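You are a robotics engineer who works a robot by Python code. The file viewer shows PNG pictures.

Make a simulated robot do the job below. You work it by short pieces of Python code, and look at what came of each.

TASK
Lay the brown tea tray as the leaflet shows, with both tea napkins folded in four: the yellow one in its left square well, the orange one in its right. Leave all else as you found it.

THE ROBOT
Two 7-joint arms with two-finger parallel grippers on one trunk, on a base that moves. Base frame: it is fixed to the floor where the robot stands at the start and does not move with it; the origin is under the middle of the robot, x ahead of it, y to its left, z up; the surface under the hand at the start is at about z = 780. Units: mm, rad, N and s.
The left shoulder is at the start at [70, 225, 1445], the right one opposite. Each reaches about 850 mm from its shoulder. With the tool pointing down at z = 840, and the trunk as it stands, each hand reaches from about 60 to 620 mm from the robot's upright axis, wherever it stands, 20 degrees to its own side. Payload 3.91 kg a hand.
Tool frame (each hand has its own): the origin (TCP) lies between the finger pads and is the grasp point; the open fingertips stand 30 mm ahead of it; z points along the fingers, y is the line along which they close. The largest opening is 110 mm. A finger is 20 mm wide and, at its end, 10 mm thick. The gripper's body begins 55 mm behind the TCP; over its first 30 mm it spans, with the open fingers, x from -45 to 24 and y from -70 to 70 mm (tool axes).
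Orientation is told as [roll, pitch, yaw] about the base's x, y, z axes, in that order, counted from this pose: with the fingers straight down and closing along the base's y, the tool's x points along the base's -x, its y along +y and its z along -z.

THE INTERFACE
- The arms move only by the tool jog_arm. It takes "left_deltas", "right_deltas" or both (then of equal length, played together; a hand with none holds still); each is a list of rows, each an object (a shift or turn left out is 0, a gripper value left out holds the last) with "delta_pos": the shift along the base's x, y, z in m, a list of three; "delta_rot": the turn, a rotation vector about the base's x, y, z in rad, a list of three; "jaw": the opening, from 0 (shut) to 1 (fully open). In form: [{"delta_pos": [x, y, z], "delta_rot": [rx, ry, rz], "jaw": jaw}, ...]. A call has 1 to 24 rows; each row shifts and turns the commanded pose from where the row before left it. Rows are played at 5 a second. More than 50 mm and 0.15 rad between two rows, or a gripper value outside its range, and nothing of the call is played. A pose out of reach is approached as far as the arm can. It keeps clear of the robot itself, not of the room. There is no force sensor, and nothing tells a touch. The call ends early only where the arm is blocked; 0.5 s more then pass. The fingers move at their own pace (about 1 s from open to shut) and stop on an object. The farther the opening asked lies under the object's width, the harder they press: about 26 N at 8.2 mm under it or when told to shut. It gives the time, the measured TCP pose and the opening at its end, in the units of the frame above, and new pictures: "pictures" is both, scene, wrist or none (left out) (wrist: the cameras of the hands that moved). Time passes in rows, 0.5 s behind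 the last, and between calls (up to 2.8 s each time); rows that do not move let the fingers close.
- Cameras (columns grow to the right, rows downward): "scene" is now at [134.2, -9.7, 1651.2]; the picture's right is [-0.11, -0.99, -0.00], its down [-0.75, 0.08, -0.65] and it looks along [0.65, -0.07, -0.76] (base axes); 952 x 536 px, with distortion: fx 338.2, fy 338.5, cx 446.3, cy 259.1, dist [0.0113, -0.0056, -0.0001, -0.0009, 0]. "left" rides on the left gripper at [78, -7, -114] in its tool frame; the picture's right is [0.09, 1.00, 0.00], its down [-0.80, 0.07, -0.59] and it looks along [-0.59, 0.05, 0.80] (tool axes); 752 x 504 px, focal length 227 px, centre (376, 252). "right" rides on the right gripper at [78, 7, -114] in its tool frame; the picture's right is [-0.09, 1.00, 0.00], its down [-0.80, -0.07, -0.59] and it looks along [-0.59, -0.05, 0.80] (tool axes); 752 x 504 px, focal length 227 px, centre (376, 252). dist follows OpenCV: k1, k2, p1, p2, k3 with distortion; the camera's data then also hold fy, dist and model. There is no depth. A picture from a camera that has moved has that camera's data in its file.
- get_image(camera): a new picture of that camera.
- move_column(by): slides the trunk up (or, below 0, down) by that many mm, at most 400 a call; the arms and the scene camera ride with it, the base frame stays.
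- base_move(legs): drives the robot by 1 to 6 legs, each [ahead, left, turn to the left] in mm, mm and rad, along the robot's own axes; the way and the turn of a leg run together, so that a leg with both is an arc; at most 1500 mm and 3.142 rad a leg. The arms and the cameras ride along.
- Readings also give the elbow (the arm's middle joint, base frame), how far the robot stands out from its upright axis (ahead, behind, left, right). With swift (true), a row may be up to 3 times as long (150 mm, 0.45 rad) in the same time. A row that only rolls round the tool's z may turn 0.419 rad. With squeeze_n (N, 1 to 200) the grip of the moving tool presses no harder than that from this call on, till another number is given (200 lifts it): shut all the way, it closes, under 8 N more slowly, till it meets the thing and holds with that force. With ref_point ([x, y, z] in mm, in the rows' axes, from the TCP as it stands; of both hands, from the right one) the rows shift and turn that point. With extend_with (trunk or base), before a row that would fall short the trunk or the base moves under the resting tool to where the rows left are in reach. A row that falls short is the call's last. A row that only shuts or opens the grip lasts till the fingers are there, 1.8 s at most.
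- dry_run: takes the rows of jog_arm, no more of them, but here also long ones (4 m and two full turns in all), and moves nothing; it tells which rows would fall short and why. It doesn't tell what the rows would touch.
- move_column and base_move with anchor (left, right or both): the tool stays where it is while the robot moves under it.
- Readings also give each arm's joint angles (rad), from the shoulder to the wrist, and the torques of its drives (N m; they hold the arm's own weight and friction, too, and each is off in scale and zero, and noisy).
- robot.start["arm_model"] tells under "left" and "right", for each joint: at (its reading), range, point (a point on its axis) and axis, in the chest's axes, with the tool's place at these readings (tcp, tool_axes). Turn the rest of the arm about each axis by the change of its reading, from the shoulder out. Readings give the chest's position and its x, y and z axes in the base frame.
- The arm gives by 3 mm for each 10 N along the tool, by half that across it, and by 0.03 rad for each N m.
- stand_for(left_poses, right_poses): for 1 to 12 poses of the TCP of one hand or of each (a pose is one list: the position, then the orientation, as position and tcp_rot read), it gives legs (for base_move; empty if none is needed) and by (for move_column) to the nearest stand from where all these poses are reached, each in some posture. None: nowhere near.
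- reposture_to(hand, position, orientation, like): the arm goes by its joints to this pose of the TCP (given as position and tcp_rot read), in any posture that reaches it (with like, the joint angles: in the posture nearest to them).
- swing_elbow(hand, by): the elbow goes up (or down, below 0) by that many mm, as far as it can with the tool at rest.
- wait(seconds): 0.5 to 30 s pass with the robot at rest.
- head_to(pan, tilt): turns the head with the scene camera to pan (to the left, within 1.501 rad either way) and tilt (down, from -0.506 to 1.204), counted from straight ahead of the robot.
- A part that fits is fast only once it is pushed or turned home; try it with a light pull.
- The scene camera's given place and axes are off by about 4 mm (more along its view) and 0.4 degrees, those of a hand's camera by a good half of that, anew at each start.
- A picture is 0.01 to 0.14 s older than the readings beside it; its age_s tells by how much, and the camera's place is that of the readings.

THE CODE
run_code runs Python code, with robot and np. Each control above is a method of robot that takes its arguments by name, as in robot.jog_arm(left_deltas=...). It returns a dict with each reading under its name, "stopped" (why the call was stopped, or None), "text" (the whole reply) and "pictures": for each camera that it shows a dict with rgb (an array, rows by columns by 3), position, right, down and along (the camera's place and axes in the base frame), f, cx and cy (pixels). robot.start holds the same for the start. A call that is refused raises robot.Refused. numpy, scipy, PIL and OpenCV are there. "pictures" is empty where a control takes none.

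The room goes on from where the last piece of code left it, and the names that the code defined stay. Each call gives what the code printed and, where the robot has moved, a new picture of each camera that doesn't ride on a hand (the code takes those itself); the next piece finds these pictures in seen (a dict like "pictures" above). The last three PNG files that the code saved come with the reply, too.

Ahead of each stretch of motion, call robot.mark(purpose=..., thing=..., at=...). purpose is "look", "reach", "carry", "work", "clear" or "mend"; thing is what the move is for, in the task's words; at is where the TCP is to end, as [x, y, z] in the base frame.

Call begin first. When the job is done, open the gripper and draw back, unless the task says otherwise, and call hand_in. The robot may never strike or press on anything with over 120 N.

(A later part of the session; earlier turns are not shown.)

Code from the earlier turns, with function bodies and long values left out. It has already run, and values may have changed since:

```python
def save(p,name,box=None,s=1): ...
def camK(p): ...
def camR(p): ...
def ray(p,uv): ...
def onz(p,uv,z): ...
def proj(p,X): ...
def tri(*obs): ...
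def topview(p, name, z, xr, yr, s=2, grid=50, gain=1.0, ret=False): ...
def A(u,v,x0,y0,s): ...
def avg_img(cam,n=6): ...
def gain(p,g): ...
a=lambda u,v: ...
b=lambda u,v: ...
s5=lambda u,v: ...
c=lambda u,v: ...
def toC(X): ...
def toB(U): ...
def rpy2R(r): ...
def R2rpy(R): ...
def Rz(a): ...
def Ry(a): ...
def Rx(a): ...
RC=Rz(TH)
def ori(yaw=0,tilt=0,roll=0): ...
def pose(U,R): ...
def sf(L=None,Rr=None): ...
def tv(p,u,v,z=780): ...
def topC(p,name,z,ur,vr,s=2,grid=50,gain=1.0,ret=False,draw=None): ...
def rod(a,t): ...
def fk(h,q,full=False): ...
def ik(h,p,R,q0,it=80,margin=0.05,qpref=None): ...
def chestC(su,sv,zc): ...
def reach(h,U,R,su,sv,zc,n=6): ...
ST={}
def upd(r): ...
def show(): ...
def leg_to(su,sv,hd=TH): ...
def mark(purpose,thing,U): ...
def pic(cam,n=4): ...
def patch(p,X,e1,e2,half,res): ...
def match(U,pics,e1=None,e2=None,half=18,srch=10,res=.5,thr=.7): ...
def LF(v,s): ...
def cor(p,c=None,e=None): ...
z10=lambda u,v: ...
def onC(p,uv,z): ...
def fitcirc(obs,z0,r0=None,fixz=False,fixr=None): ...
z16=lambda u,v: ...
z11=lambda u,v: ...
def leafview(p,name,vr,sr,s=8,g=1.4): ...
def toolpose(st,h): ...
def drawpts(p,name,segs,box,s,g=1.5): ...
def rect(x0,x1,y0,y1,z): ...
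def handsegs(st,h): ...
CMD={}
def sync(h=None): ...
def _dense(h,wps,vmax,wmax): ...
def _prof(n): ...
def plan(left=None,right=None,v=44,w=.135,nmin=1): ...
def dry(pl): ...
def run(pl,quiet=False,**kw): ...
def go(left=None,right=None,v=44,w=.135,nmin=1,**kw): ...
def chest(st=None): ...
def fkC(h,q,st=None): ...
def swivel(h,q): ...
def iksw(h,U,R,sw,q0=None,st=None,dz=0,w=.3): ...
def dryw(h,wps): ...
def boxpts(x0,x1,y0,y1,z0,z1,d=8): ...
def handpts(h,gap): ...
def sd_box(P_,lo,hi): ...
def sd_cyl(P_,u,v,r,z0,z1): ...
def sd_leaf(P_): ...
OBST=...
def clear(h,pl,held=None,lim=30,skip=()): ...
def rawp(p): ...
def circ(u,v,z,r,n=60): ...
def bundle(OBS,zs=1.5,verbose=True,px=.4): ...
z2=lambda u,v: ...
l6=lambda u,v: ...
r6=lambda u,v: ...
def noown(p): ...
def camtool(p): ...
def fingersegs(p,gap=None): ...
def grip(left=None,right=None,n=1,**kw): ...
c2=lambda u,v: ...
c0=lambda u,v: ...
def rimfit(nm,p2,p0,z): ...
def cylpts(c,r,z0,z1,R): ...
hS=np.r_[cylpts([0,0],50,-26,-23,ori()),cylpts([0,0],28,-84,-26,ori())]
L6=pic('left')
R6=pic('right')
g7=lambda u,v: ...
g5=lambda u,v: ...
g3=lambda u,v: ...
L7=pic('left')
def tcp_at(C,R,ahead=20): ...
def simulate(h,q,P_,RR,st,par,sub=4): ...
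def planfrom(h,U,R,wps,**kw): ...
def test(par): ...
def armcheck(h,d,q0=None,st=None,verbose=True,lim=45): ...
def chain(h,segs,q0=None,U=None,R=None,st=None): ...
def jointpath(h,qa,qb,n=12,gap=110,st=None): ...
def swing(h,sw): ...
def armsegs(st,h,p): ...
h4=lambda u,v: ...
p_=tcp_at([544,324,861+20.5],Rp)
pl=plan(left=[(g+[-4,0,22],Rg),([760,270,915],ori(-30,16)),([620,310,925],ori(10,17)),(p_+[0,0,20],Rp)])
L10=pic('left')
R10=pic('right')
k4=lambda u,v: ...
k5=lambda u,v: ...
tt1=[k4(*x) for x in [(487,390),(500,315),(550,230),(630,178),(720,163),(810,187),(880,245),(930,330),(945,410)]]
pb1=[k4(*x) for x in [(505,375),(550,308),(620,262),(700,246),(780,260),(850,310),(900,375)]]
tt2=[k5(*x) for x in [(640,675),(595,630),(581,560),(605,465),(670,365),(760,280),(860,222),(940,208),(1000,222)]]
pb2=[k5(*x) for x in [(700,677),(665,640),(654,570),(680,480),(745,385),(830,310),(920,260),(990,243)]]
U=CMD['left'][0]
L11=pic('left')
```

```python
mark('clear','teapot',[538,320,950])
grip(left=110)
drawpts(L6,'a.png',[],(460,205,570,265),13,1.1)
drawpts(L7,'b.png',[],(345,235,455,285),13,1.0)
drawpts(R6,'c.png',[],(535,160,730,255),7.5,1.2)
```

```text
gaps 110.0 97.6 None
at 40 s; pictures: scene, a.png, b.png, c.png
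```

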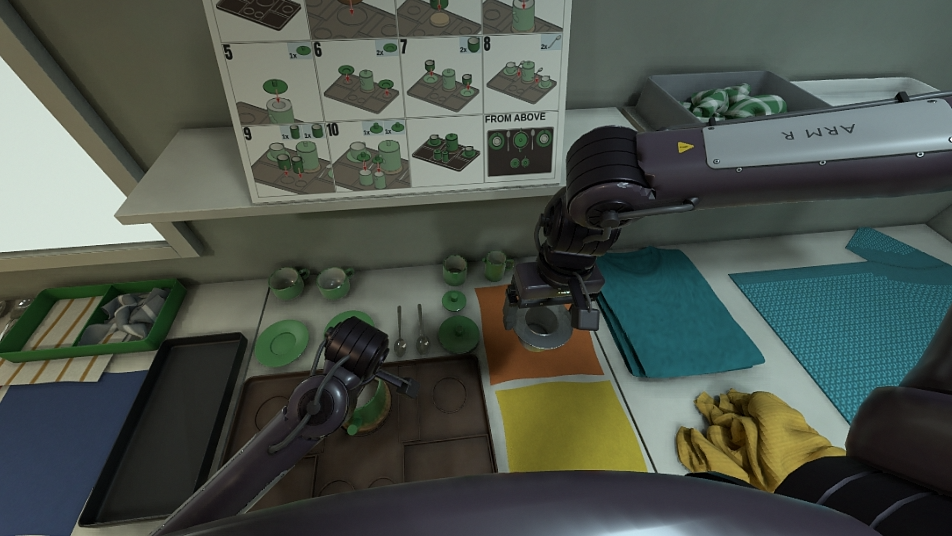

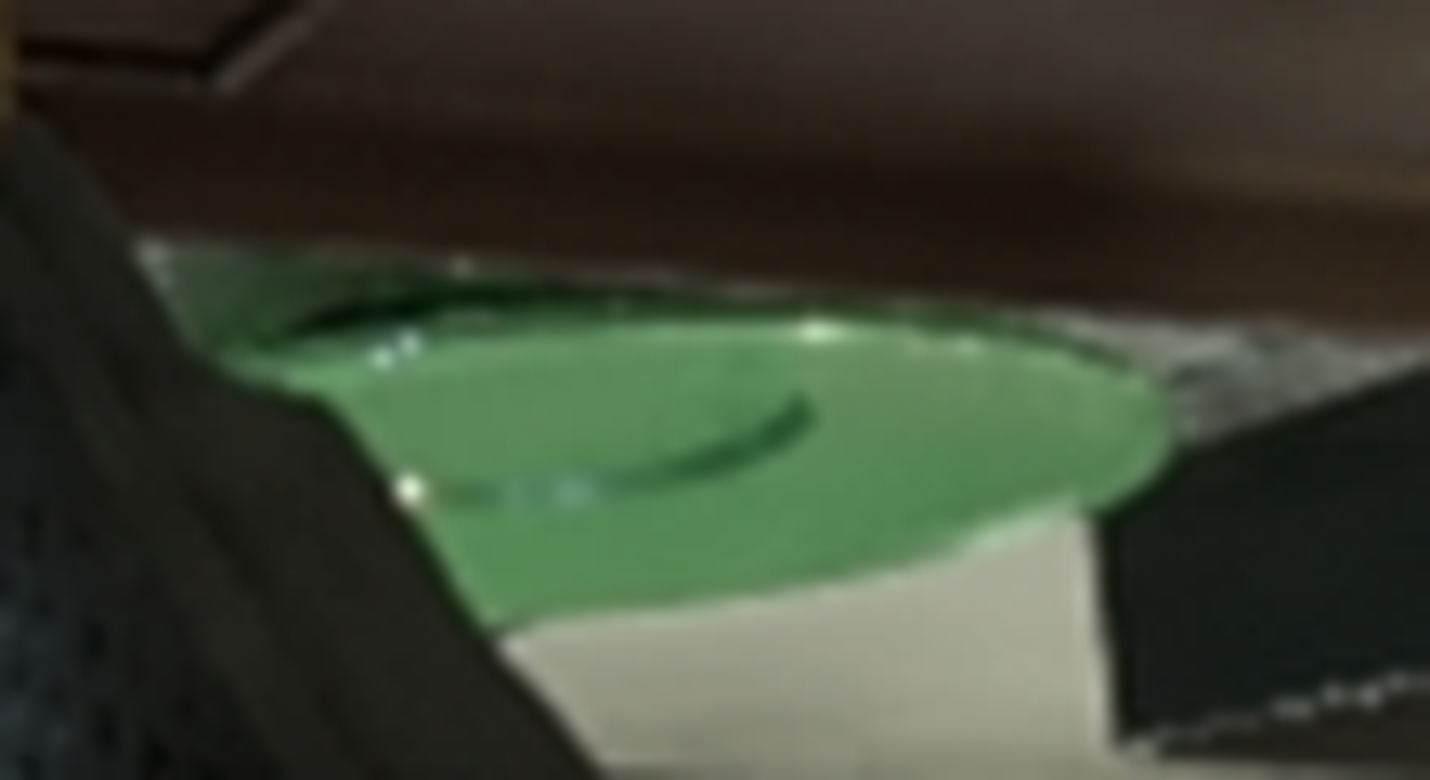

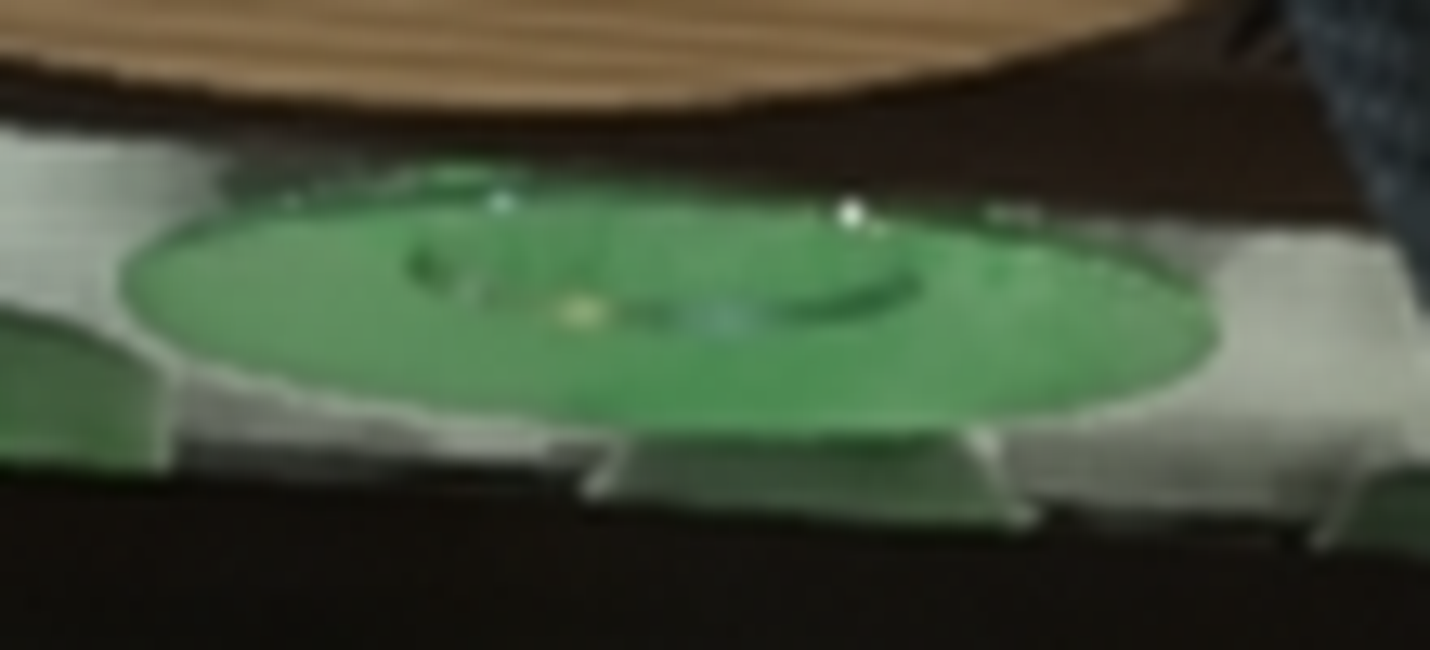

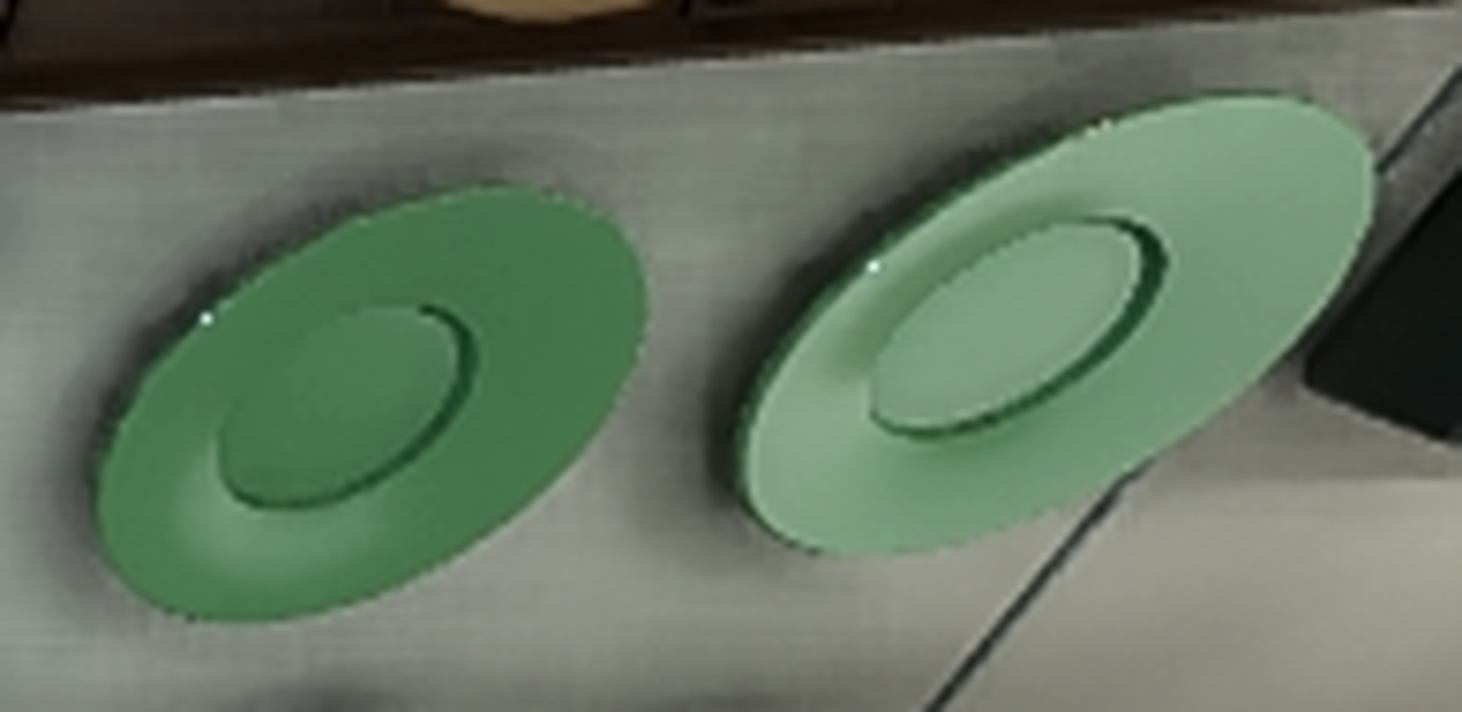

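```python
OBST['pot']=lambda P_:np.minimum(sd_cyl(P_,543,324,50,786,898.5),sd_box(P_,[458,315,820],[626,333,888]))
del OBST['trivet']
U=CMD['left'][0].copy();R=CMD['left'][1]
cS=np.array([696,508]); dS=np.array([1,-1])/np.sqrt(2)
hov=np.r_[cS+40*dS,858]
def both(lw,rw,delay=0,**kw):
    "two separate plans played together; the right one starts 'delay' rows later (negative: the left one)"
    pl={'left':plan(left=lw,**kw)['left'],'right':plan(right=rw,**kw)['right']}
    pre={'left':max(0,-delay),'right':max(0,delay)}; n=max(len(pl[h]['rows'])+pre[h] for h in pl)
    for h,d in pl.items():
        m=len(d['rows']); idx=np.clip(np.arange(n+1)-pre[h],0,m)
        d['rows']=[{'jaw':float(d['j'][0])}]*pre[h]+d['rows']+[{'jaw':float(d['j'][-1])}]*(n-m-pre[h]); d['P']=d['P'][idx];d['R']=d['R'][idx];d['j']=d['j'][idx]
    return pl
for yw in [0,-25,25]:
    d=planfrom('right',CMD['right'][0],CMD['right'][1],[([548,200,1025],ori(yw*.7)),([543,323,1003],ori(yw)),([543,323,925],ori(yw))]); armcheck('right',d)
pl=both([(U+[0,0,36],R),([600,420,940],ori(50,10),95),([700,465,900],ori(45,2),65),(hov,ori(45),56)],[([548,200,1025],ori(-15)),([543,323,1003],ori(-20))],delay=3)
clear('left',pl);clear('right',pl,hS); armcheck('left',pl['left']);armcheck('right',pl['right']); dry(pl)
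```

```text
right maxerr 47.9 margins [0.78 0.24 0.35 0.3  0.   1.77 0.  ] maxstep 0.34 swivel [122, 122, 123, 111, 108, 105, 104, 104, 105, 105, 99, 96, 94] end [ 1.31 -0.16 -1.63  1.32 -1.47 -0.23  3.  ] []
right maxerr 125.6 margins [0.78 0.22 0.35 0.3  0.   1.27 0.  ] maxstep 0.36 swivel [122, 122, 110, 107, 103, 101, 98, 97, 96, 92, 78, 67, 62] end [ 0.93 -0.18 -1.22  1.11 -1.47 -0.73  3.  ] [(('j5', 'shelf'), (-2, 10)), (('fore', 'shelf'), (-2, 10)), (('j5', 'leaflet'), (0, 10))]
right maxerr 0.0 margins [0.78 0.17 0.35 0.3  0.23 1.76 0.01] maxstep 0.14 swivel [122, 123, 123, 124, 122, 122, 122, 122, 123, 124, 123, 122, 121] end [ 1.63 -0.24 -1.97  1.45 -1.17  0.11  2.83] []
left clearances [(('finger', 'pot'), (3.4, 1.6)), (('wrist', 'shelf'), (18.1, 6.3))]
right clearances [(('held', 'pot'), (20.5, 13.0))]
left maxerr 0.0 margins [1.11 0.46 1.78 0.33 1.15 0.01 1.46] maxstep 0.24 swivel [25, 25, 25, 23, 20, 17, 12, 8, 4, 2, 1, 1, 1, 1] end [ 0.35  0.06  0.06  1.37  0.22 -1.72  0.49] [(('j5', 'shelf'), (23, 7))]
right maxerr 111.0 margins [0.78 0.22 0.35 0.3  0.   1.79 0.  ] maxstep 0.35 swivel [122, 122, 122, 122, 122, 110, 107, 103, 101, 99, 98, 97, 96, 95] end [ 1.41 -0.18 -1.52  1.19 -1.47 -0.1   3.  ] [(('j5', 'leaflet'), (15, 13)), (('j5', 'shelf'), (16, 13)), (('fore', 'leaflet'), (22, 13))]
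13 rows; right hand would fall short: row 6, 7, 8, 9, 10, 11, 12, 13 (row 6: joint 5, 7 at its end (1 is at the shoulder); short by 31.0 mm and 0.035 rad; the last pose is in reach with the trunk moved by -150.0 mm; with extend_with the robot looks for a place from which the rows are in reach)
at 40 s; pictures: scene
```

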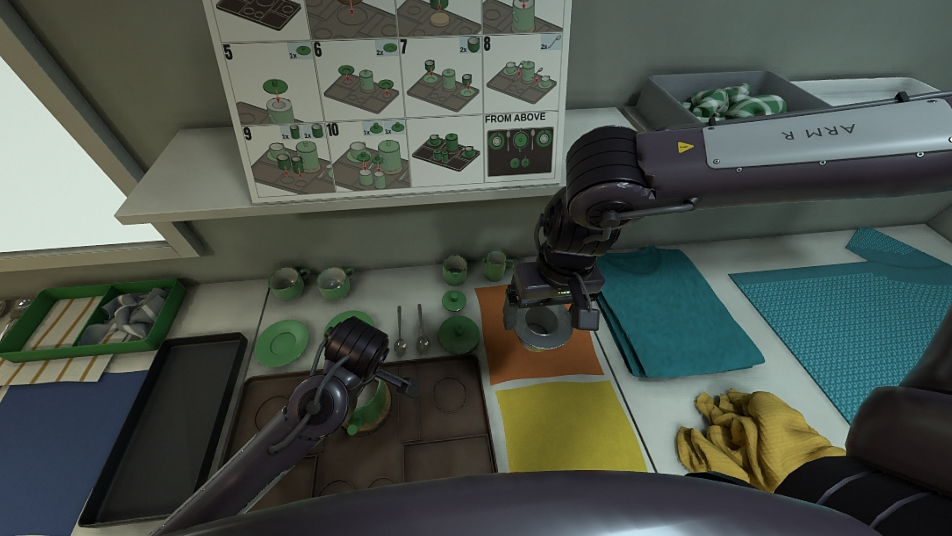

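```python
pl=both([(U+[0,0,37],R),([585,415,938],ori(52,10),100),([665,465,885],ori(46,3),70),(hov,ori(45),56)],[([548,190,1025],ori(35)),([543,323,1003],ori(50))],delay=3)
clear('left',pl);clear('right',pl,hS); armcheck('left',pl['left']);armcheck('right',pl['right']); r=dry(pl)
if 'every row is in reach' in r['text']:
    mark('carry','strainer into the teapot',[543,323,925]); run(pl)
    L12=pic('left');R12=pic('right');S12=pic('scene')
    drawpts(L12,'a.png',fingersegs(L12),(220,90,560,300),4.4,1.3)
    drawpts(R12,'b.png',fingersegs(R12)+[circ(543,324,898.5,50)],(220,60,540,300),4.4,1.3)
```

```text
left clearances [(('finger', 'pot'), (3.6, 1.6))]
right clearances [(('held', 'pot'), (20.5, 13.0))]
left maxerr 0.0 margins [1.09 0.46 1.78 0.32 1.14 0.01 1.46] maxstep 0.23 swivel [25, 25, 25, 23, 21, 17, 12, 7, 4, 2, 1, 1, 1, 1] end [ 0.35  0.06  0.06  1.37  0.23 -1.72  0.49] []
right maxerr 0.0 margins [0.78 0.17 0.35 0.3  0.26 1.66 0.13] maxstep 0.13 swivel [122, 122, 122, 122, 122, 123, 124, 126, 127, 128, 130, 131, 133, 133] end [ 1.93 -0.23 -1.97  1.58 -1.08  0.35  2.52] []
13 rows; every row is in reach
err {'left': (array([ 1.3,  0.7, -1.4]), array([-0.04,  0.04, -0.32])), 'right': (array([ 1.6, -1.1,  0.5]), array([-0.06,  0.2 , -0.22]))}
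left C [725.5 480.4 856.6] z [-0.001 -0.001 -1.   ] y [-0.703  0.711  0.   ] gap 55.7 q [ 0.33  0.06  0.05  1.39  0.26 -1.72  0.46] elb [ 364.  437. 1015.]
right C [ 544.6  321.9 1003.5] z [-0.003 -0.001 -1.   ] y [-0.764  0.646  0.002] gap 97.6 q [ 1.96 -0.23 -1.99  1.61 -1.04  0.36  2.56] elb [ 517.   58. 1392.]
base [175.7 195.3   0. ] -0.1 chest z 1289.5 t 43.8 stopped None
at 44 s; pictures: scene, a.png, b.png
```

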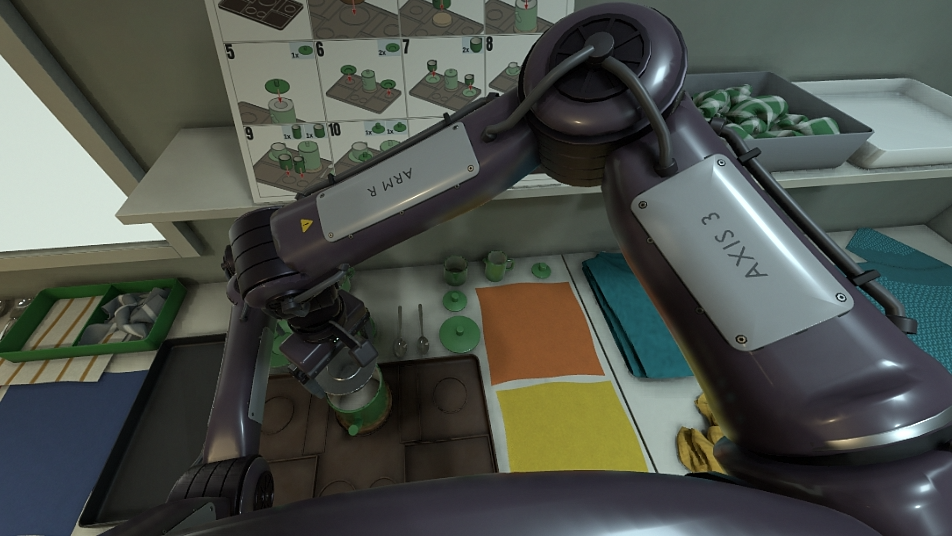

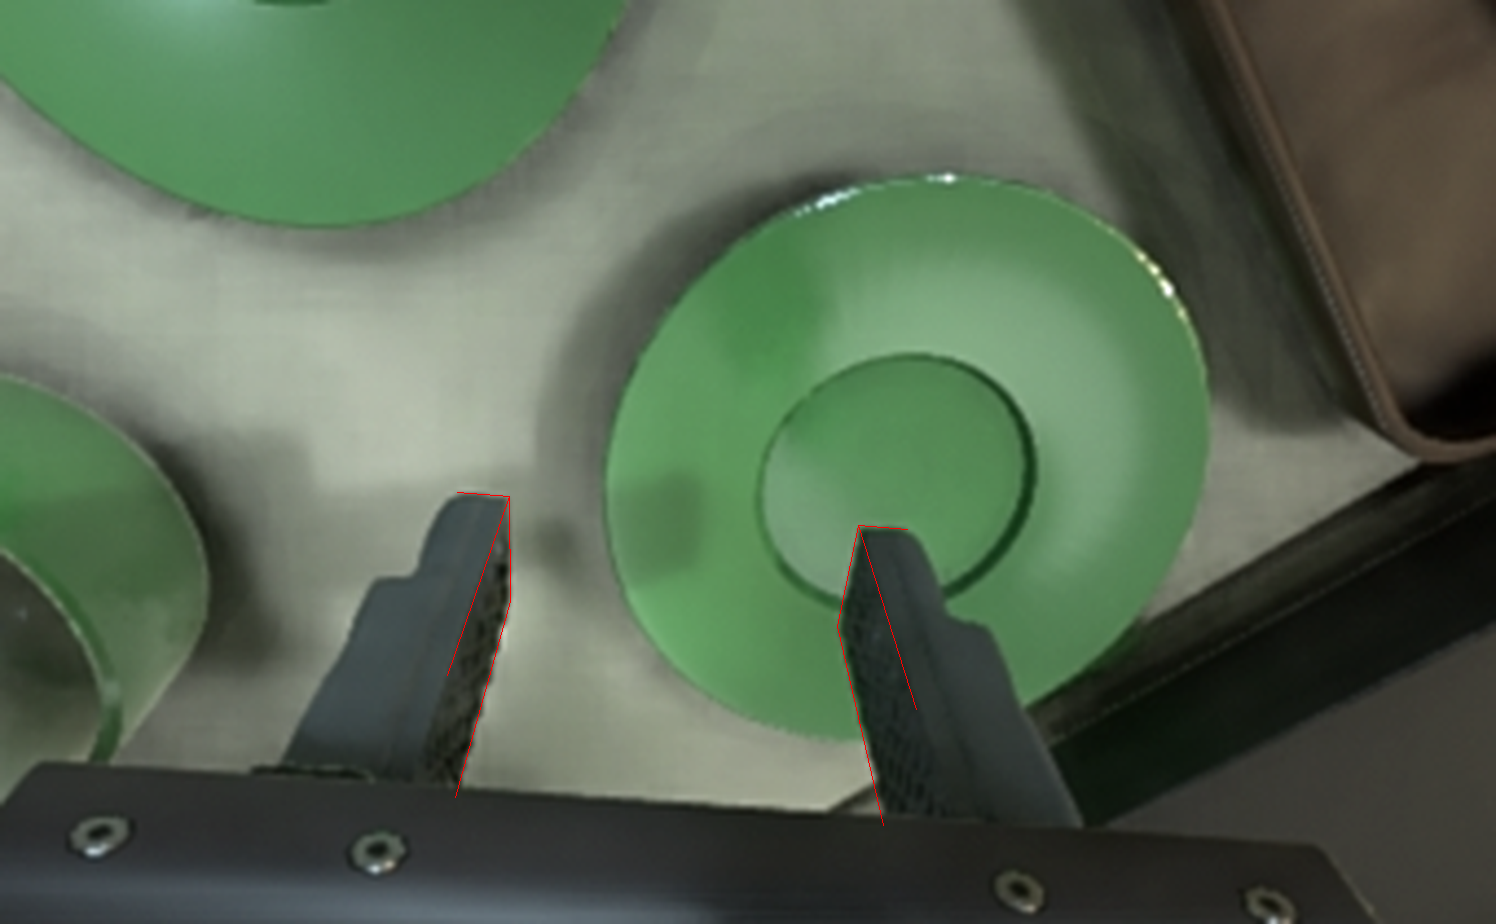

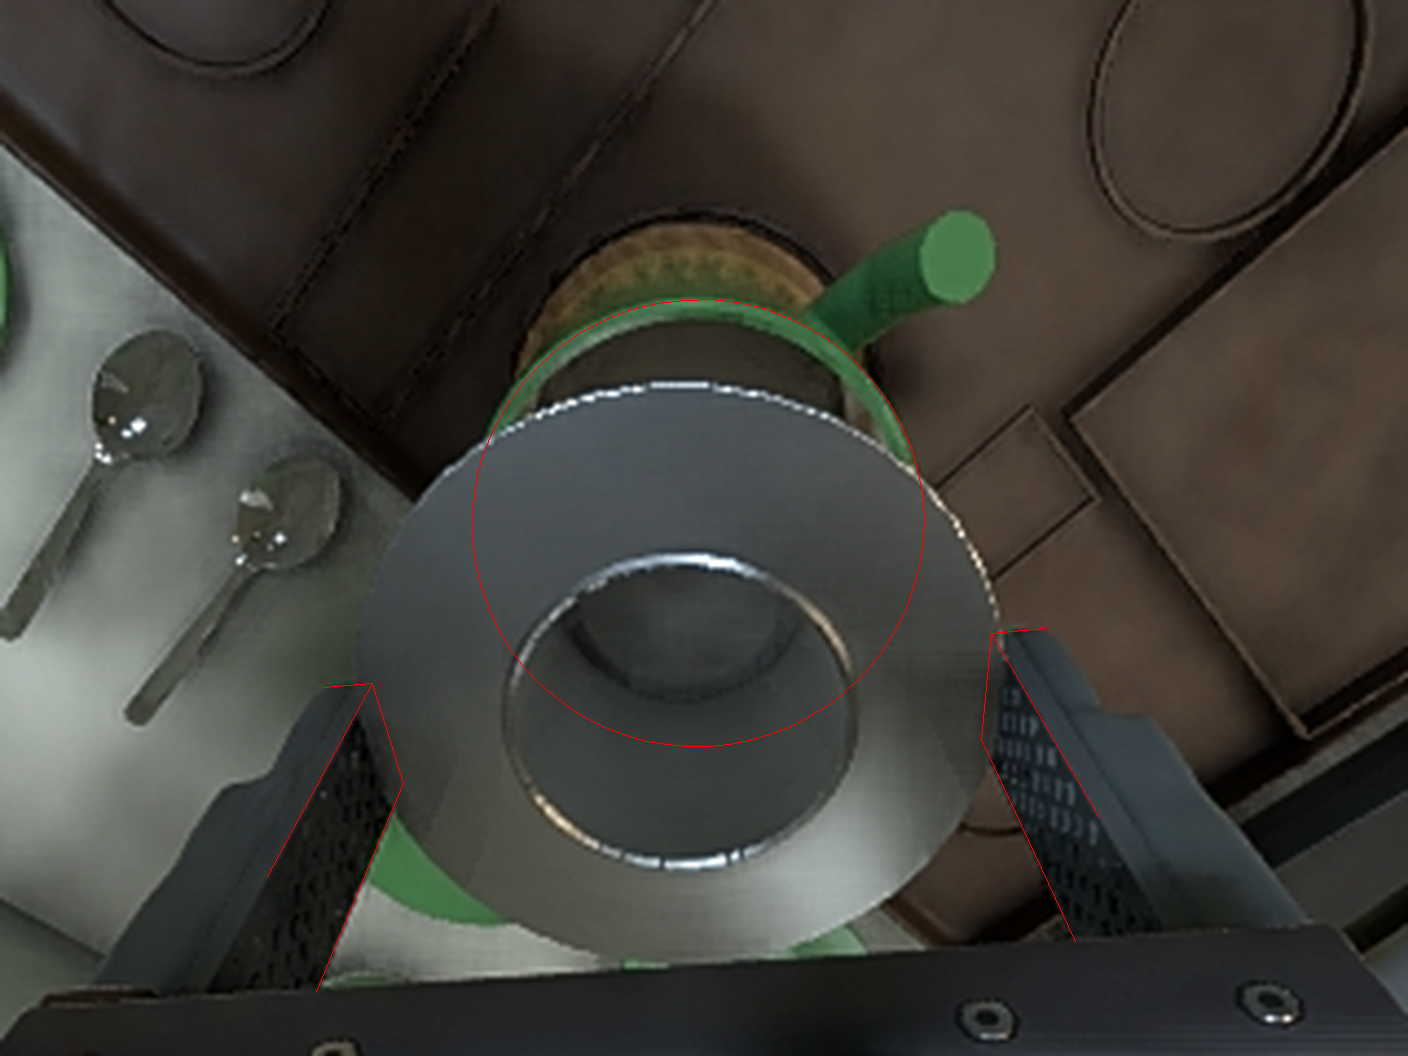

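```python
m4=lambda u,v:A(u,v,220,60,4.4)
po=[m4(*x) for x in [(487,440),(520,378),(570,333),(630,306),(695,298),(760,307),(820,335),(870,385),(905,440),(915,465)]]
pi_=[m4(*x) for x in [(520,415),(560,365),(620,330),(690,319),(760,329),(820,362),(865,410),(890,450)]]
fl=[m4(*x) for x in [(356,665),(375,565),(440,478),(540,410),(680,381),(810,403),(915,465),(980,555),(1002,640),(960,830),(880,905),(780,950),(560,948),(470,895),(400,825)]]
print(fitcirc([(R12,po)],898.5,fixz=True),fitcirc([(R12,pi_)],898.5,fixz=True),fitcirc([(R12,po)],898.5,fixr=50),fitcirc([(R12,fl)],980,fixr=50.1),toC(camtool(R12)[0]))
X,e=tri((cor(R12),m4(957,257)),(cor(S12),(353,430.5))); print('spout',toC(X),e)
```

```text
(array([543.2, 323. , 898.5,  49.8]), 0.27) (array([543.2, 322.7, 898.5,  46. ]), 0.26) (array([543.4, 323.2, 897.8,  50. ]), 0.28) (array([544.4, 320.4, 980.7,  50.1]), 0.33) [ 545.15914626  321.44687545 1003.15560359]
spout [467.28411708 320.30884148 890.2       ] [array([-0.2, -0.3]), array([-0.2,  0. ])]
at 44 s; pictures: none, as the robot has not moved
```

```python
U=CMD['right'][0].copy()
mark('carry','strainer into the teapot',list(U+[-1.1,2.6,-74.5]))
go(right=[(U+[-1.1,2.6,-20],),(U+[-1.1,2.6,-74.3],)],v=16)
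R13=pic('right'); drawpts(R13,'b.png',fingersegs(R13)+[circ(543.3,323,898.5,50)],(220,60,540,300),4.4,1.3); print(toC(camtool(R13)[0]))
```

```text
err {'right': (array([-1.1, -2.4,  2.7]), array([-0.47, -0.2 , -0.45]))}
left C [723.8 478.6 855.5] z [-0.001 -0.001 -1.   ] y [-0.703  0.711  0.   ] gap 55.7 q [ 0.33  0.06  0.05  1.39  0.26 -1.72  0.46] elb [ 364.  437. 1015.]
right C [540.8 323.2 931.4] z [ 0.003 -0.008 -1.   ] y [-0.761  0.649 -0.008] gap 97.6 q [ 1.73 -0.27 -2.04  1.5  -1.08  0.18  2.48] elb [ 533.   70. 1326.]
base [175.7 195.3   0. ] -0.1 chest z 1290.3 t 45.7 stopped None
[543.06506613 323.43209163 932.11246544]
at 46 s; pictures: scene, b.png
```

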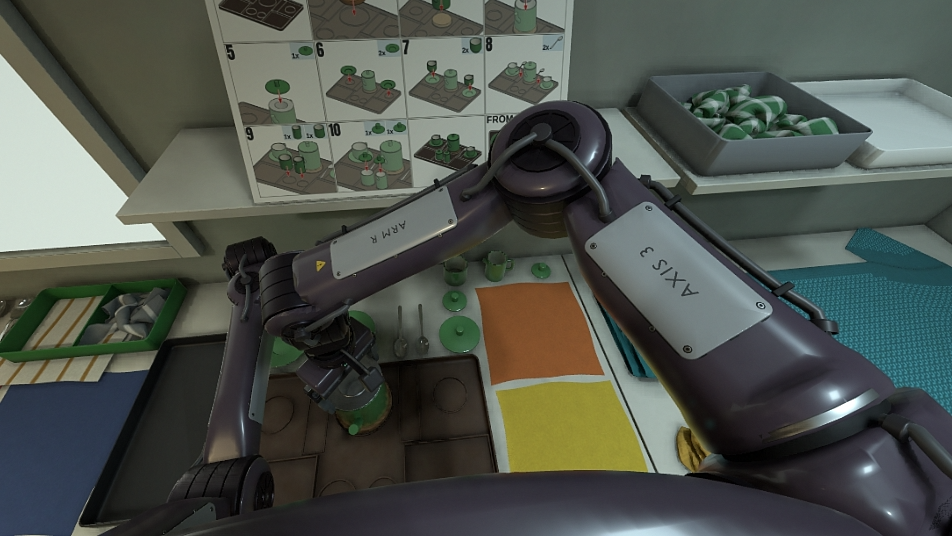

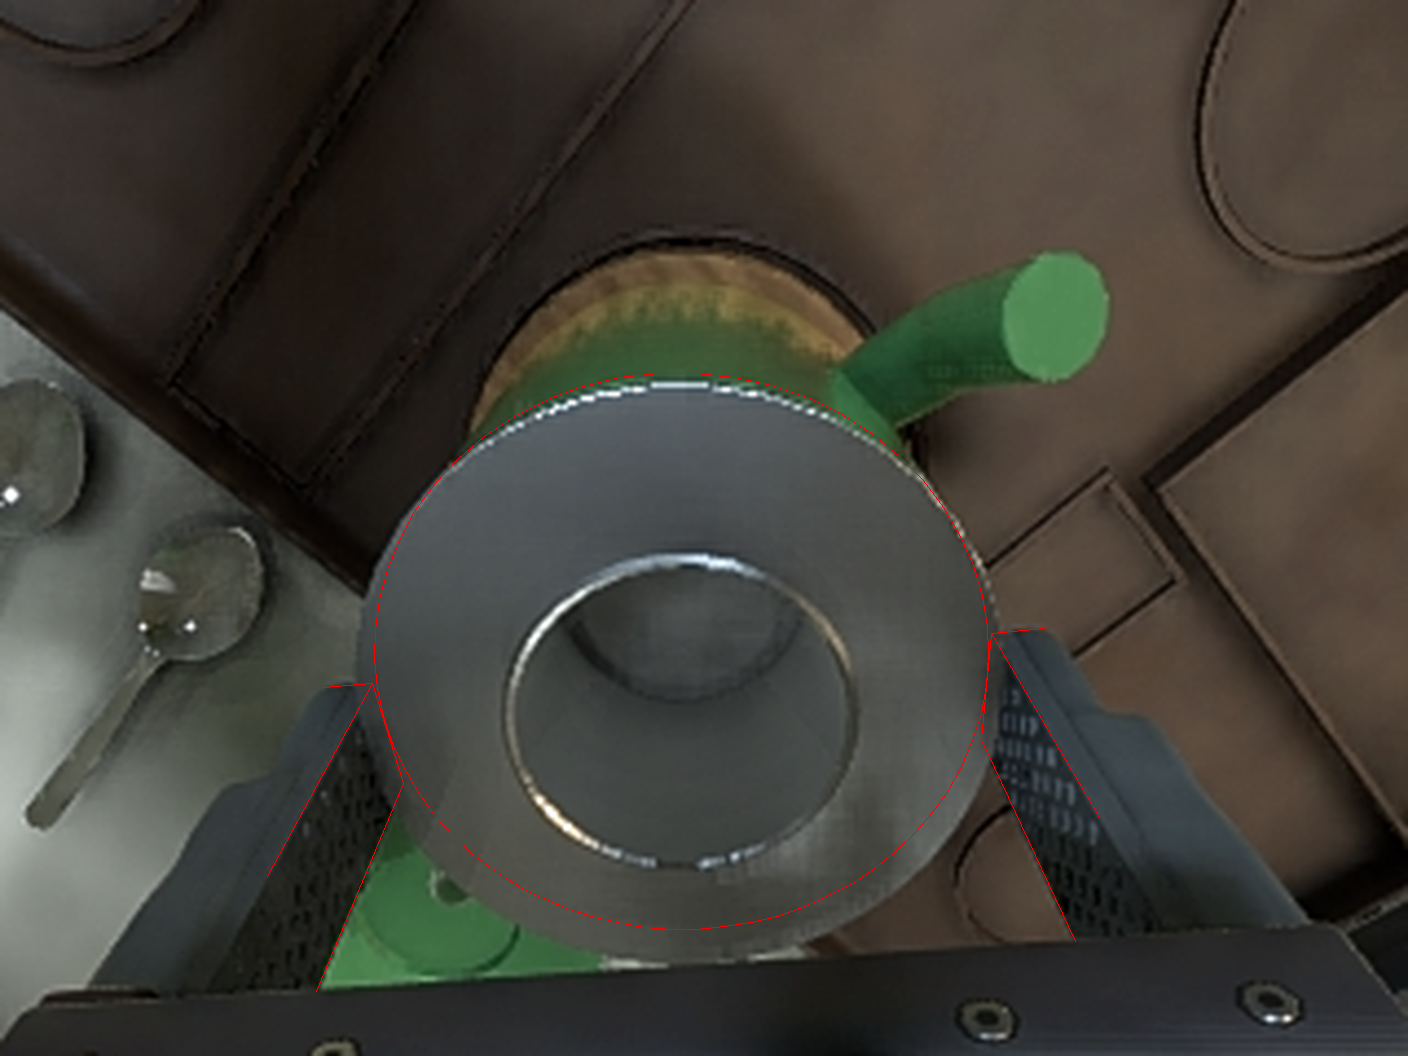

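```python
def jac(h,q):
    c,Rc=chest(); pp,R_,pts,axs=fk(h,np.array(q),True); return (RC.T@Rc@np.cross(axs,pp-pts).T)/1000
for p in [R10,R12,R13]:
    print(p['st']['right_joint torques'],jac('right',p['st']['right_joint angles'])[2].round(2))
```

```text
[12.77, -2.26, 6.73, -2.25, -0.19, 0.01, -0.21] [ 0.31  0.02  0.25 -0.08  0.   -0.   -0.  ]
[15.11, 4.88, 6.9, -2.75, -0.09, -0.2, -0.13] [ 0.29  0.13  0.25 -0.12  0.   -0.   -0.  ]
[13.72, 2.56, 6.73, -1.36, 0.26, 0.09, -0.21] [ 0.29  0.06  0.26 -0.07 -0.   -0.    0.  ]
at 46 s; pictures: none, as the robot has not moved
```

```python
go(right=[(CMD['right'][0]+[.3,0,-3.2],)],nmin=2)
print(ST['right_joint torques'])
mark('clear','strainer',[543,323,950])
grip(right=110)
R14=pic('right'); drawpts(R14,'b.png',fingersegs(R14)+[circ(543.3,323,901,50)],(220,60,540,300),4.4,1.3); print(toC(camtool(R14)[0]))
kP=np.array([673.8,109.3]); 
U=CMD['right'][0].copy()
for mid in [[([560,200,950],ori(35,25)),([620,130,900],ori(20,35))],[([530,200,945],ori(35,15)),([600,120,890],ori(20,25))],[([560,200,950],ori(45,0)),([620,130,900],ori(35,5))]]:
  for Rl in [ori(20,25),ori(20,0)]:
    chain('right',[[(U+[0,0,18],)]+mid+[(tcp_at([673.8,109.3,845],Rl,22),Rl),(tcp_at([673.8,109.3,803],Rl,22),Rl)]])
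```

```text
err {'right': (array([ 1.5, -2. ,  4.6]), array([-0.51, -0.69, -0.62]))}
left C [723.9 478.5 855.7] z [ 0.001 -0.002 -1.   ] y [-0.703  0.711 -0.002] gap 55.7 q [ 0.33  0.06  0.05  1.39  0.26 -1.72  0.46] elb [ 364.  437. 1015.]
right C [543.7 323.6 930.1] z [ 0.012 -0.009 -1.   ] y [-0.759  0.651 -0.015] gap 97.6 q [ 1.73 -0.28 -2.04  1.49 -1.08  0.18  2.48] elb [ 531.   70. 1327.]
base [175.7 195.3   0. ] -0.1 chest z 1290.1 t 46.3 stopped None
[11.51, 1.24, 4.71, -1.27, 0.45, -0.02, -0.29]
gaps 55.7 109.8 None
[544.6263906  325.36528169 930.83916375]
right maxerr 0.0 margins [1.18 0.12 0.22 0.36 0.38 1.3  0.34] maxstep 0.18 swivel [128, 127, 125, 123, 122, 121, 120, 120, 121, 123, 125, 126, 125] end [ 1.54  0.42 -2.35  1.7  -0.49 -0.44  2.37] []
right maxerr 0.0 margins [1.18 0.12 0.23 0.36 0.38 1.29 0.34] maxstep 0.20 swivel [128, 125, 122, 120, 121, 124, 129, 132] end [ 1.54  0.2  -2.28  1.34 -0.87  0.13  2.41] [(('fore', 'shelf'), (-14, 13)), (('fore', 'leaflet'), (-1, 13)), (('j5', 'shelf'), (-1, 13))]
right maxerr 0.0 margins [1.19 0.12 0.22 0.36 0.38 1.45 0.26] maxstep 0.20 swivel [128, 127, 125, 123, 121, 120, 120, 121, 121, 123, 125, 125, 125] end [ 1.54  0.42 -2.34  1.7  -0.49 -0.44  2.37] []
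right maxerr 0.0 margins [1.19 0.12 0.29 0.37 0.38 1.49 0.25] maxstep 0.23 swivel [128, 127, 125, 122, 121, 120, 121, 121, 122, 125, 128, 131, 132, 132] end [ 1.54  0.2  -2.27  1.34 -0.87  0.12  2.41] [(('fore', 'shelf'), (-14, 11)), (('j5', 'shelf'), (-2, 11)), (('fore', 'leaflet'), (-1, 11))]
right maxerr 0.0 margins [1.17 0.12 0.26 0.65 0.37 1.55 0.52] maxstep 0.14 swivel [128, 127, 126, 125, 125, 125, 126, 126, 125, 124, 122, 123, 123] end [ 1.51  0.44 -2.31  1.69 -0.5  -0.45  2.34] [(('fore', 'shelf'), (22, 7)), (('j5', 'shelf'), (22, 7)), (('fore', 'leaflet'), (30, 7))]
right maxerr 0.0 margins [1.17 0.12 0.32 0.65 0.37 1.81 0.52] maxstep 0.17 swivel [128, 127, 126, 125, 125, 125, 126, 126, 128, 130, 130, 131] end [ 1.53  0.22 -2.24  1.33 -0.89  0.11  2.39] [(('fore', 'shelf'), (-15, 9)), (('j5', 'shelf'), (-6, 8)), (('fore', 'leaflet'), (-1, 9))]
at 47 s; pictures: scene, b.png
```

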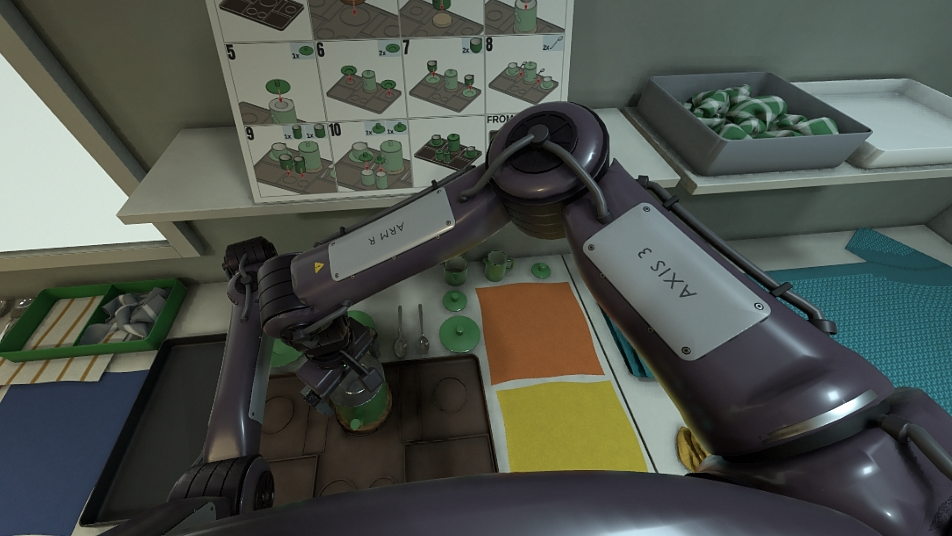

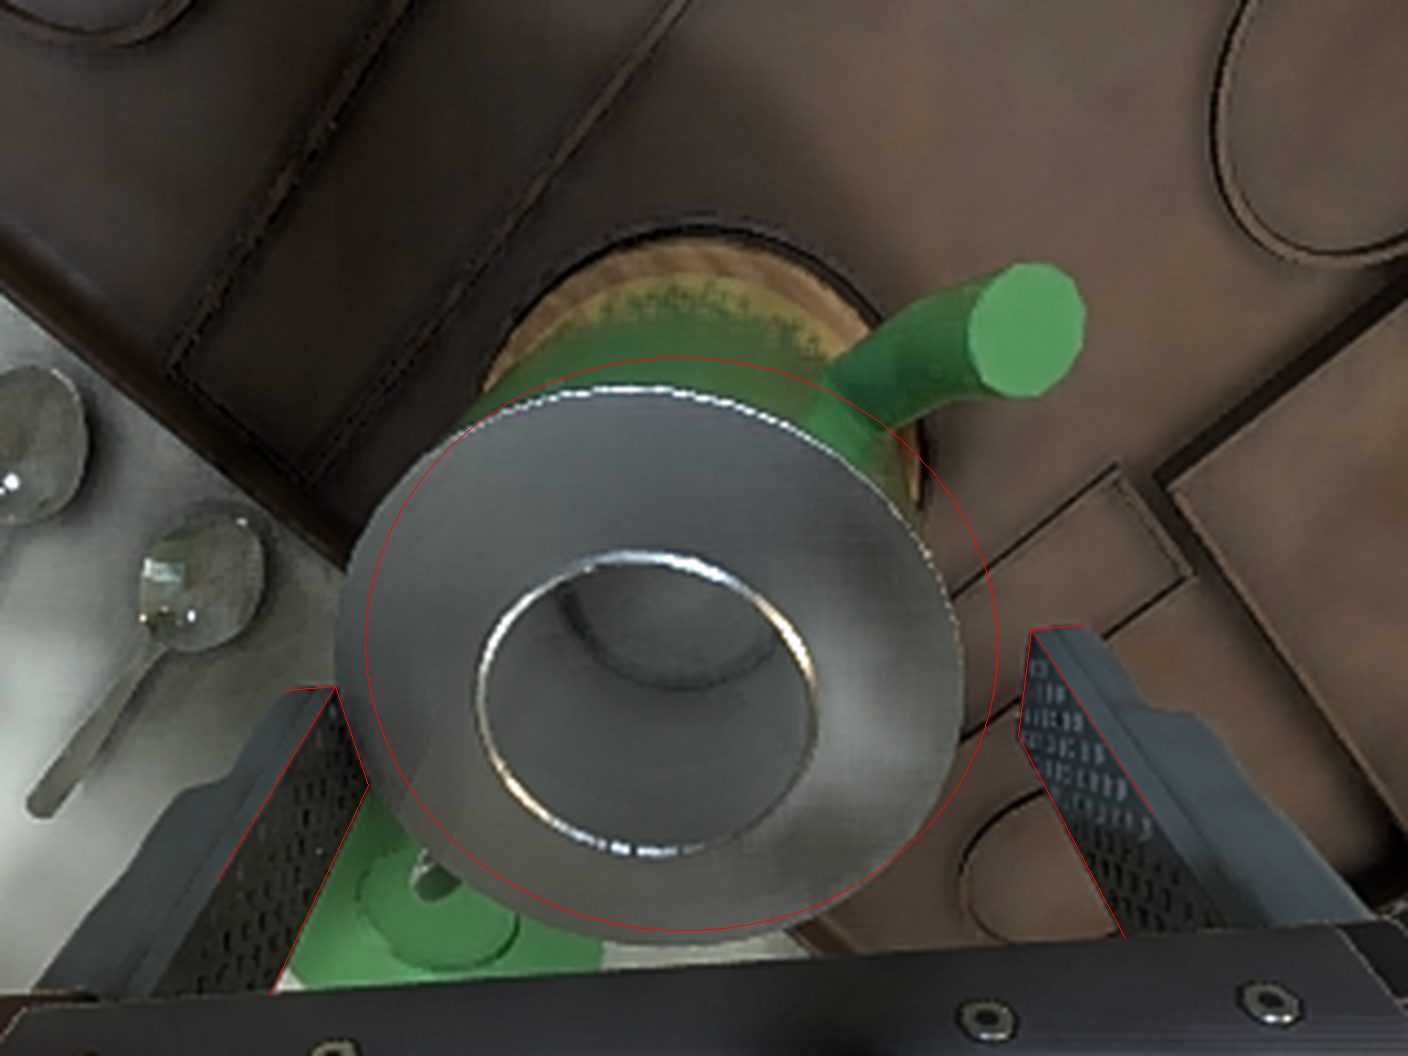

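```python
mark('clear','strainer',[543,323,955])
U=CMD['right'][0].copy()
go(right=[(U+[0,0,8],),(U+[0,0,30],)],v=6)
R15=pic('right');S15=pic('scene'); drawpts(R15,'b.png',fingersegs(R15)+[circ(543.3,323,901,50),circ(543.3,323,800.5,54)],(220,60,540,300),4.4,1.5); print(toC(camtool(R15)[0]),ST['right_joint torques'])
drawpts(S15,'a.png',[],(300,340,430,460),8,1.8)
```

```text
err {'right': (array([-0. ,  0. , -0.3]), array([-0.01,  0.16, -0.05]))}
left C [724.8 478.6 856.3] z [-0.001 -0.001 -1.   ] y [-0.703  0.711  0.   ] gap 55.7 q [ 0.33  0.06  0.05  1.39  0.26 -1.72  0.46] elb [ 364.  437. 1015.]
right C [542.2 325.6 955.2] z [-0.003 -0.    -1.   ] y [-0.766  0.643  0.002] gap 109.9 q [ 1.77 -0.25 -1.99  1.53 -1.11  0.21  2.48] elb [ 531.   59. 1336.]
base [175.7 195.3   0. ] -0.1 chest z 1289.9 t 48.9 stopped None
[543.08817133 324.54618699 955.26092925] [14.77, 2.95, 7.69, -1.47, -0.09, -0.01, -0.24]
at 49 s; pictures: scene, b.png, a.png
```

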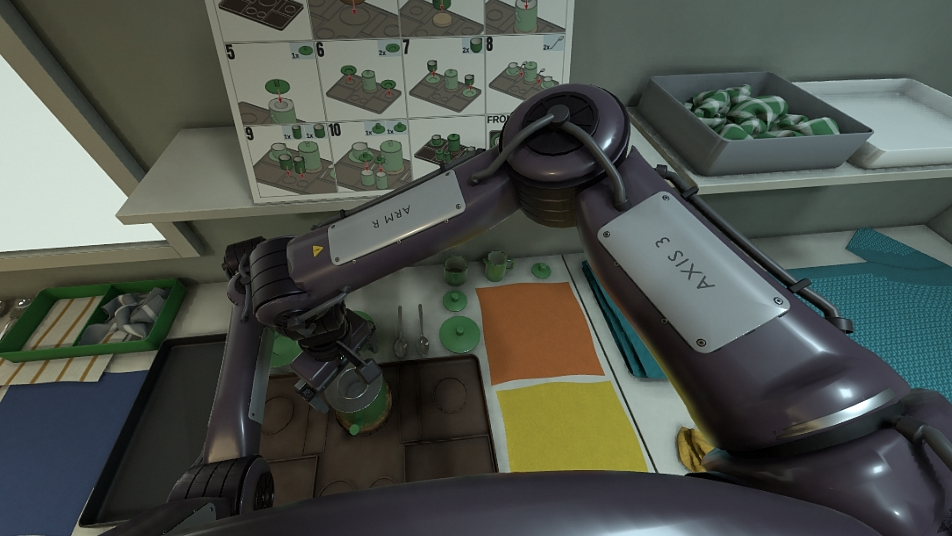

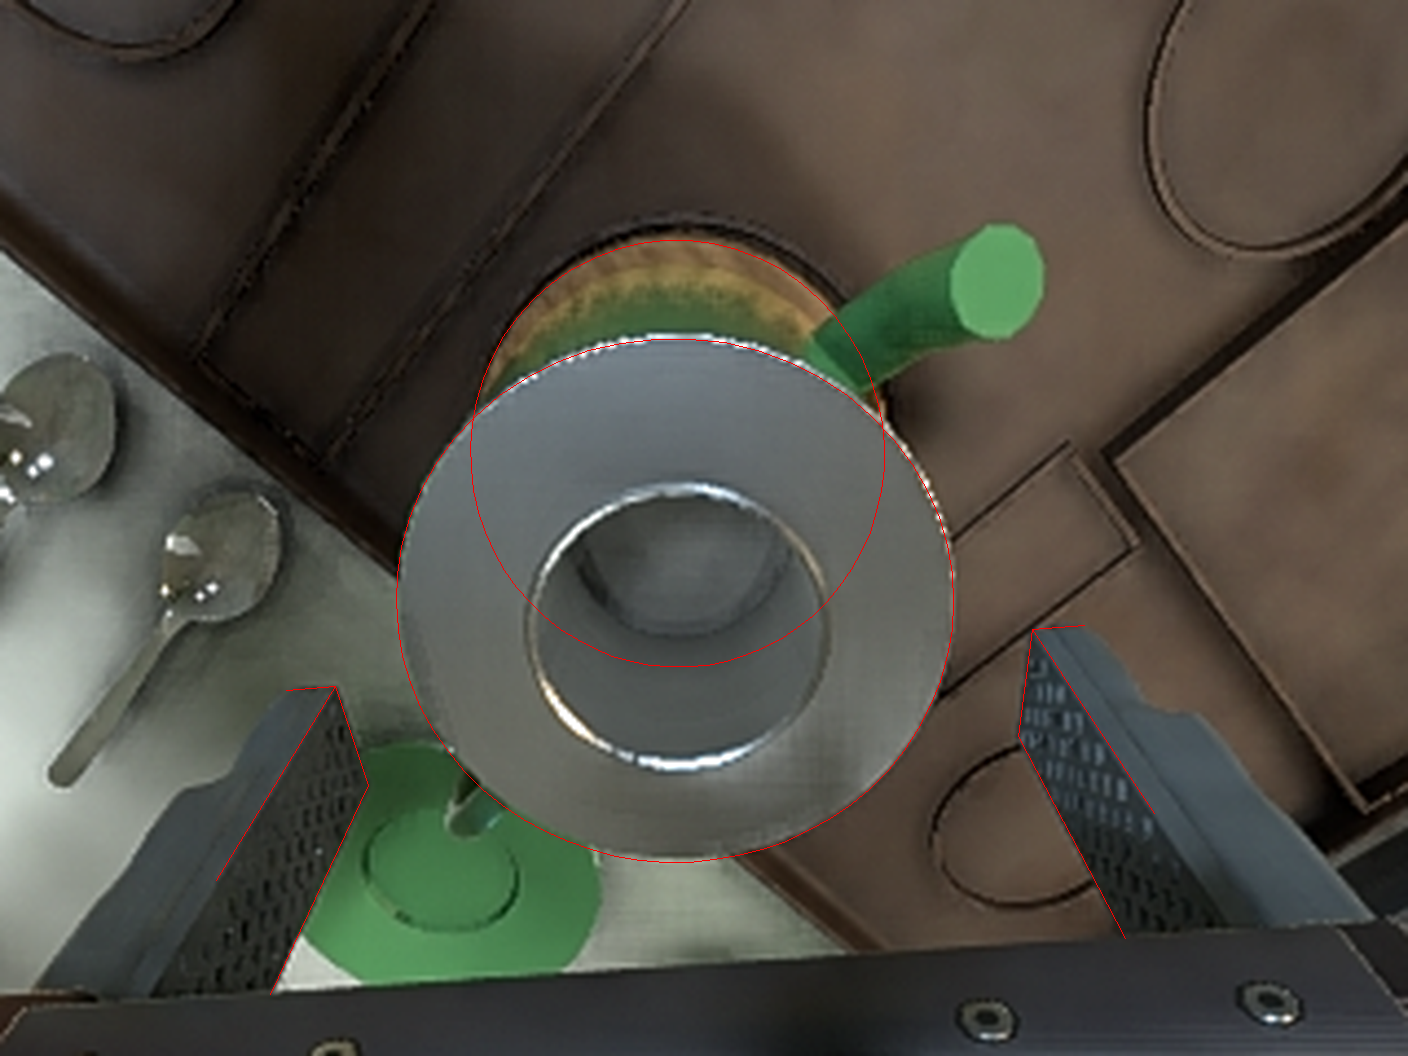

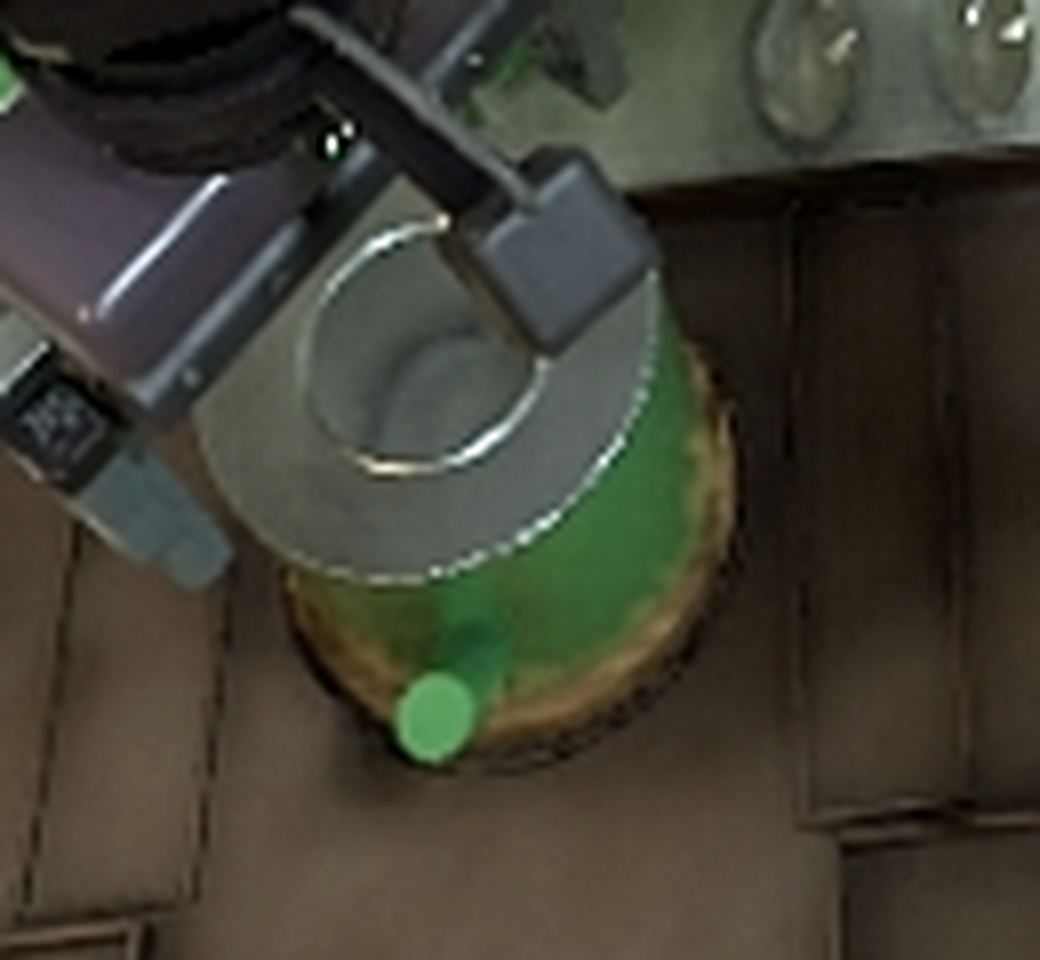

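```python
OBST['pot']=lambda P_:np.minimum(sd_cyl(P_,543.3,323,50,786,901),sd_box(P_,[458,313,820],[626,331,892]))
def fw(yaw): return np.array([np.cos(np.radians(yaw)),np.sin(np.radians(yaw)),0])
Rl=ori(20,25); gl=np.array([673.6,109.3,830])-8*fw(20)
pl=plan(right=[([555,215,955],ori(40,15),90),([620,130,905],ori(25,28),60),(gl+[-6,-2,28],Rl,48)])
clear('right',pl); armcheck('right',pl['right']); r=dry(pl)
if 'every row is in reach' in r['text']:
    mark('reach','lid of the teapot',list(gl)); run(pl)
    R16=pic('right');S16=pic('scene')
    drawpts(R16,'b.png',fingersegs(R16)+[circ(673.6,109.3,812,10),circ(674.5,109.3,787,47.6)],(240,80,520,300),5,1.3)
```

```text
right clearances [(('finger', 'pot'), (22.7, 2.8))]
right maxerr 0.0 margins [1.17 0.16 0.26 0.43 0.36 1.5  0.4 ] maxstep 0.18 swivel [127, 126, 124, 122, 121, 121, 120, 121, 123, 123] end [ 1.61  0.48 -2.3   1.8  -0.57 -0.45  2.4 ] []
9 rows; every row is in reach
err {'right': (array([ 1.8, -2.4,  0.5]), array([ 0.04,  0.04, -0.1 ]))}
left C [725.2 479.5 857.6] z [-0.001 -0.001 -1.   ] y [-0.703  0.711  0.   ] gap 55.7 q [ 0.33  0.06  0.05  1.4   0.26 -1.73  0.46] elb [ 367.  438. 1015.]
right C [661.8 102.1 858.5] z [ 0.397  0.145 -0.906] y [-0.34   0.94   0.001] gap 48.0 q [ 1.5   0.57 -2.14  1.81 -0.66 -0.51  2.3 ] elb [ 508. -182. 1264.]
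base [175.7 195.3   0. ] -0.1 chest z 1289.0 t 51.2 stopped None
at 51 s; pictures: scene, b.png
```

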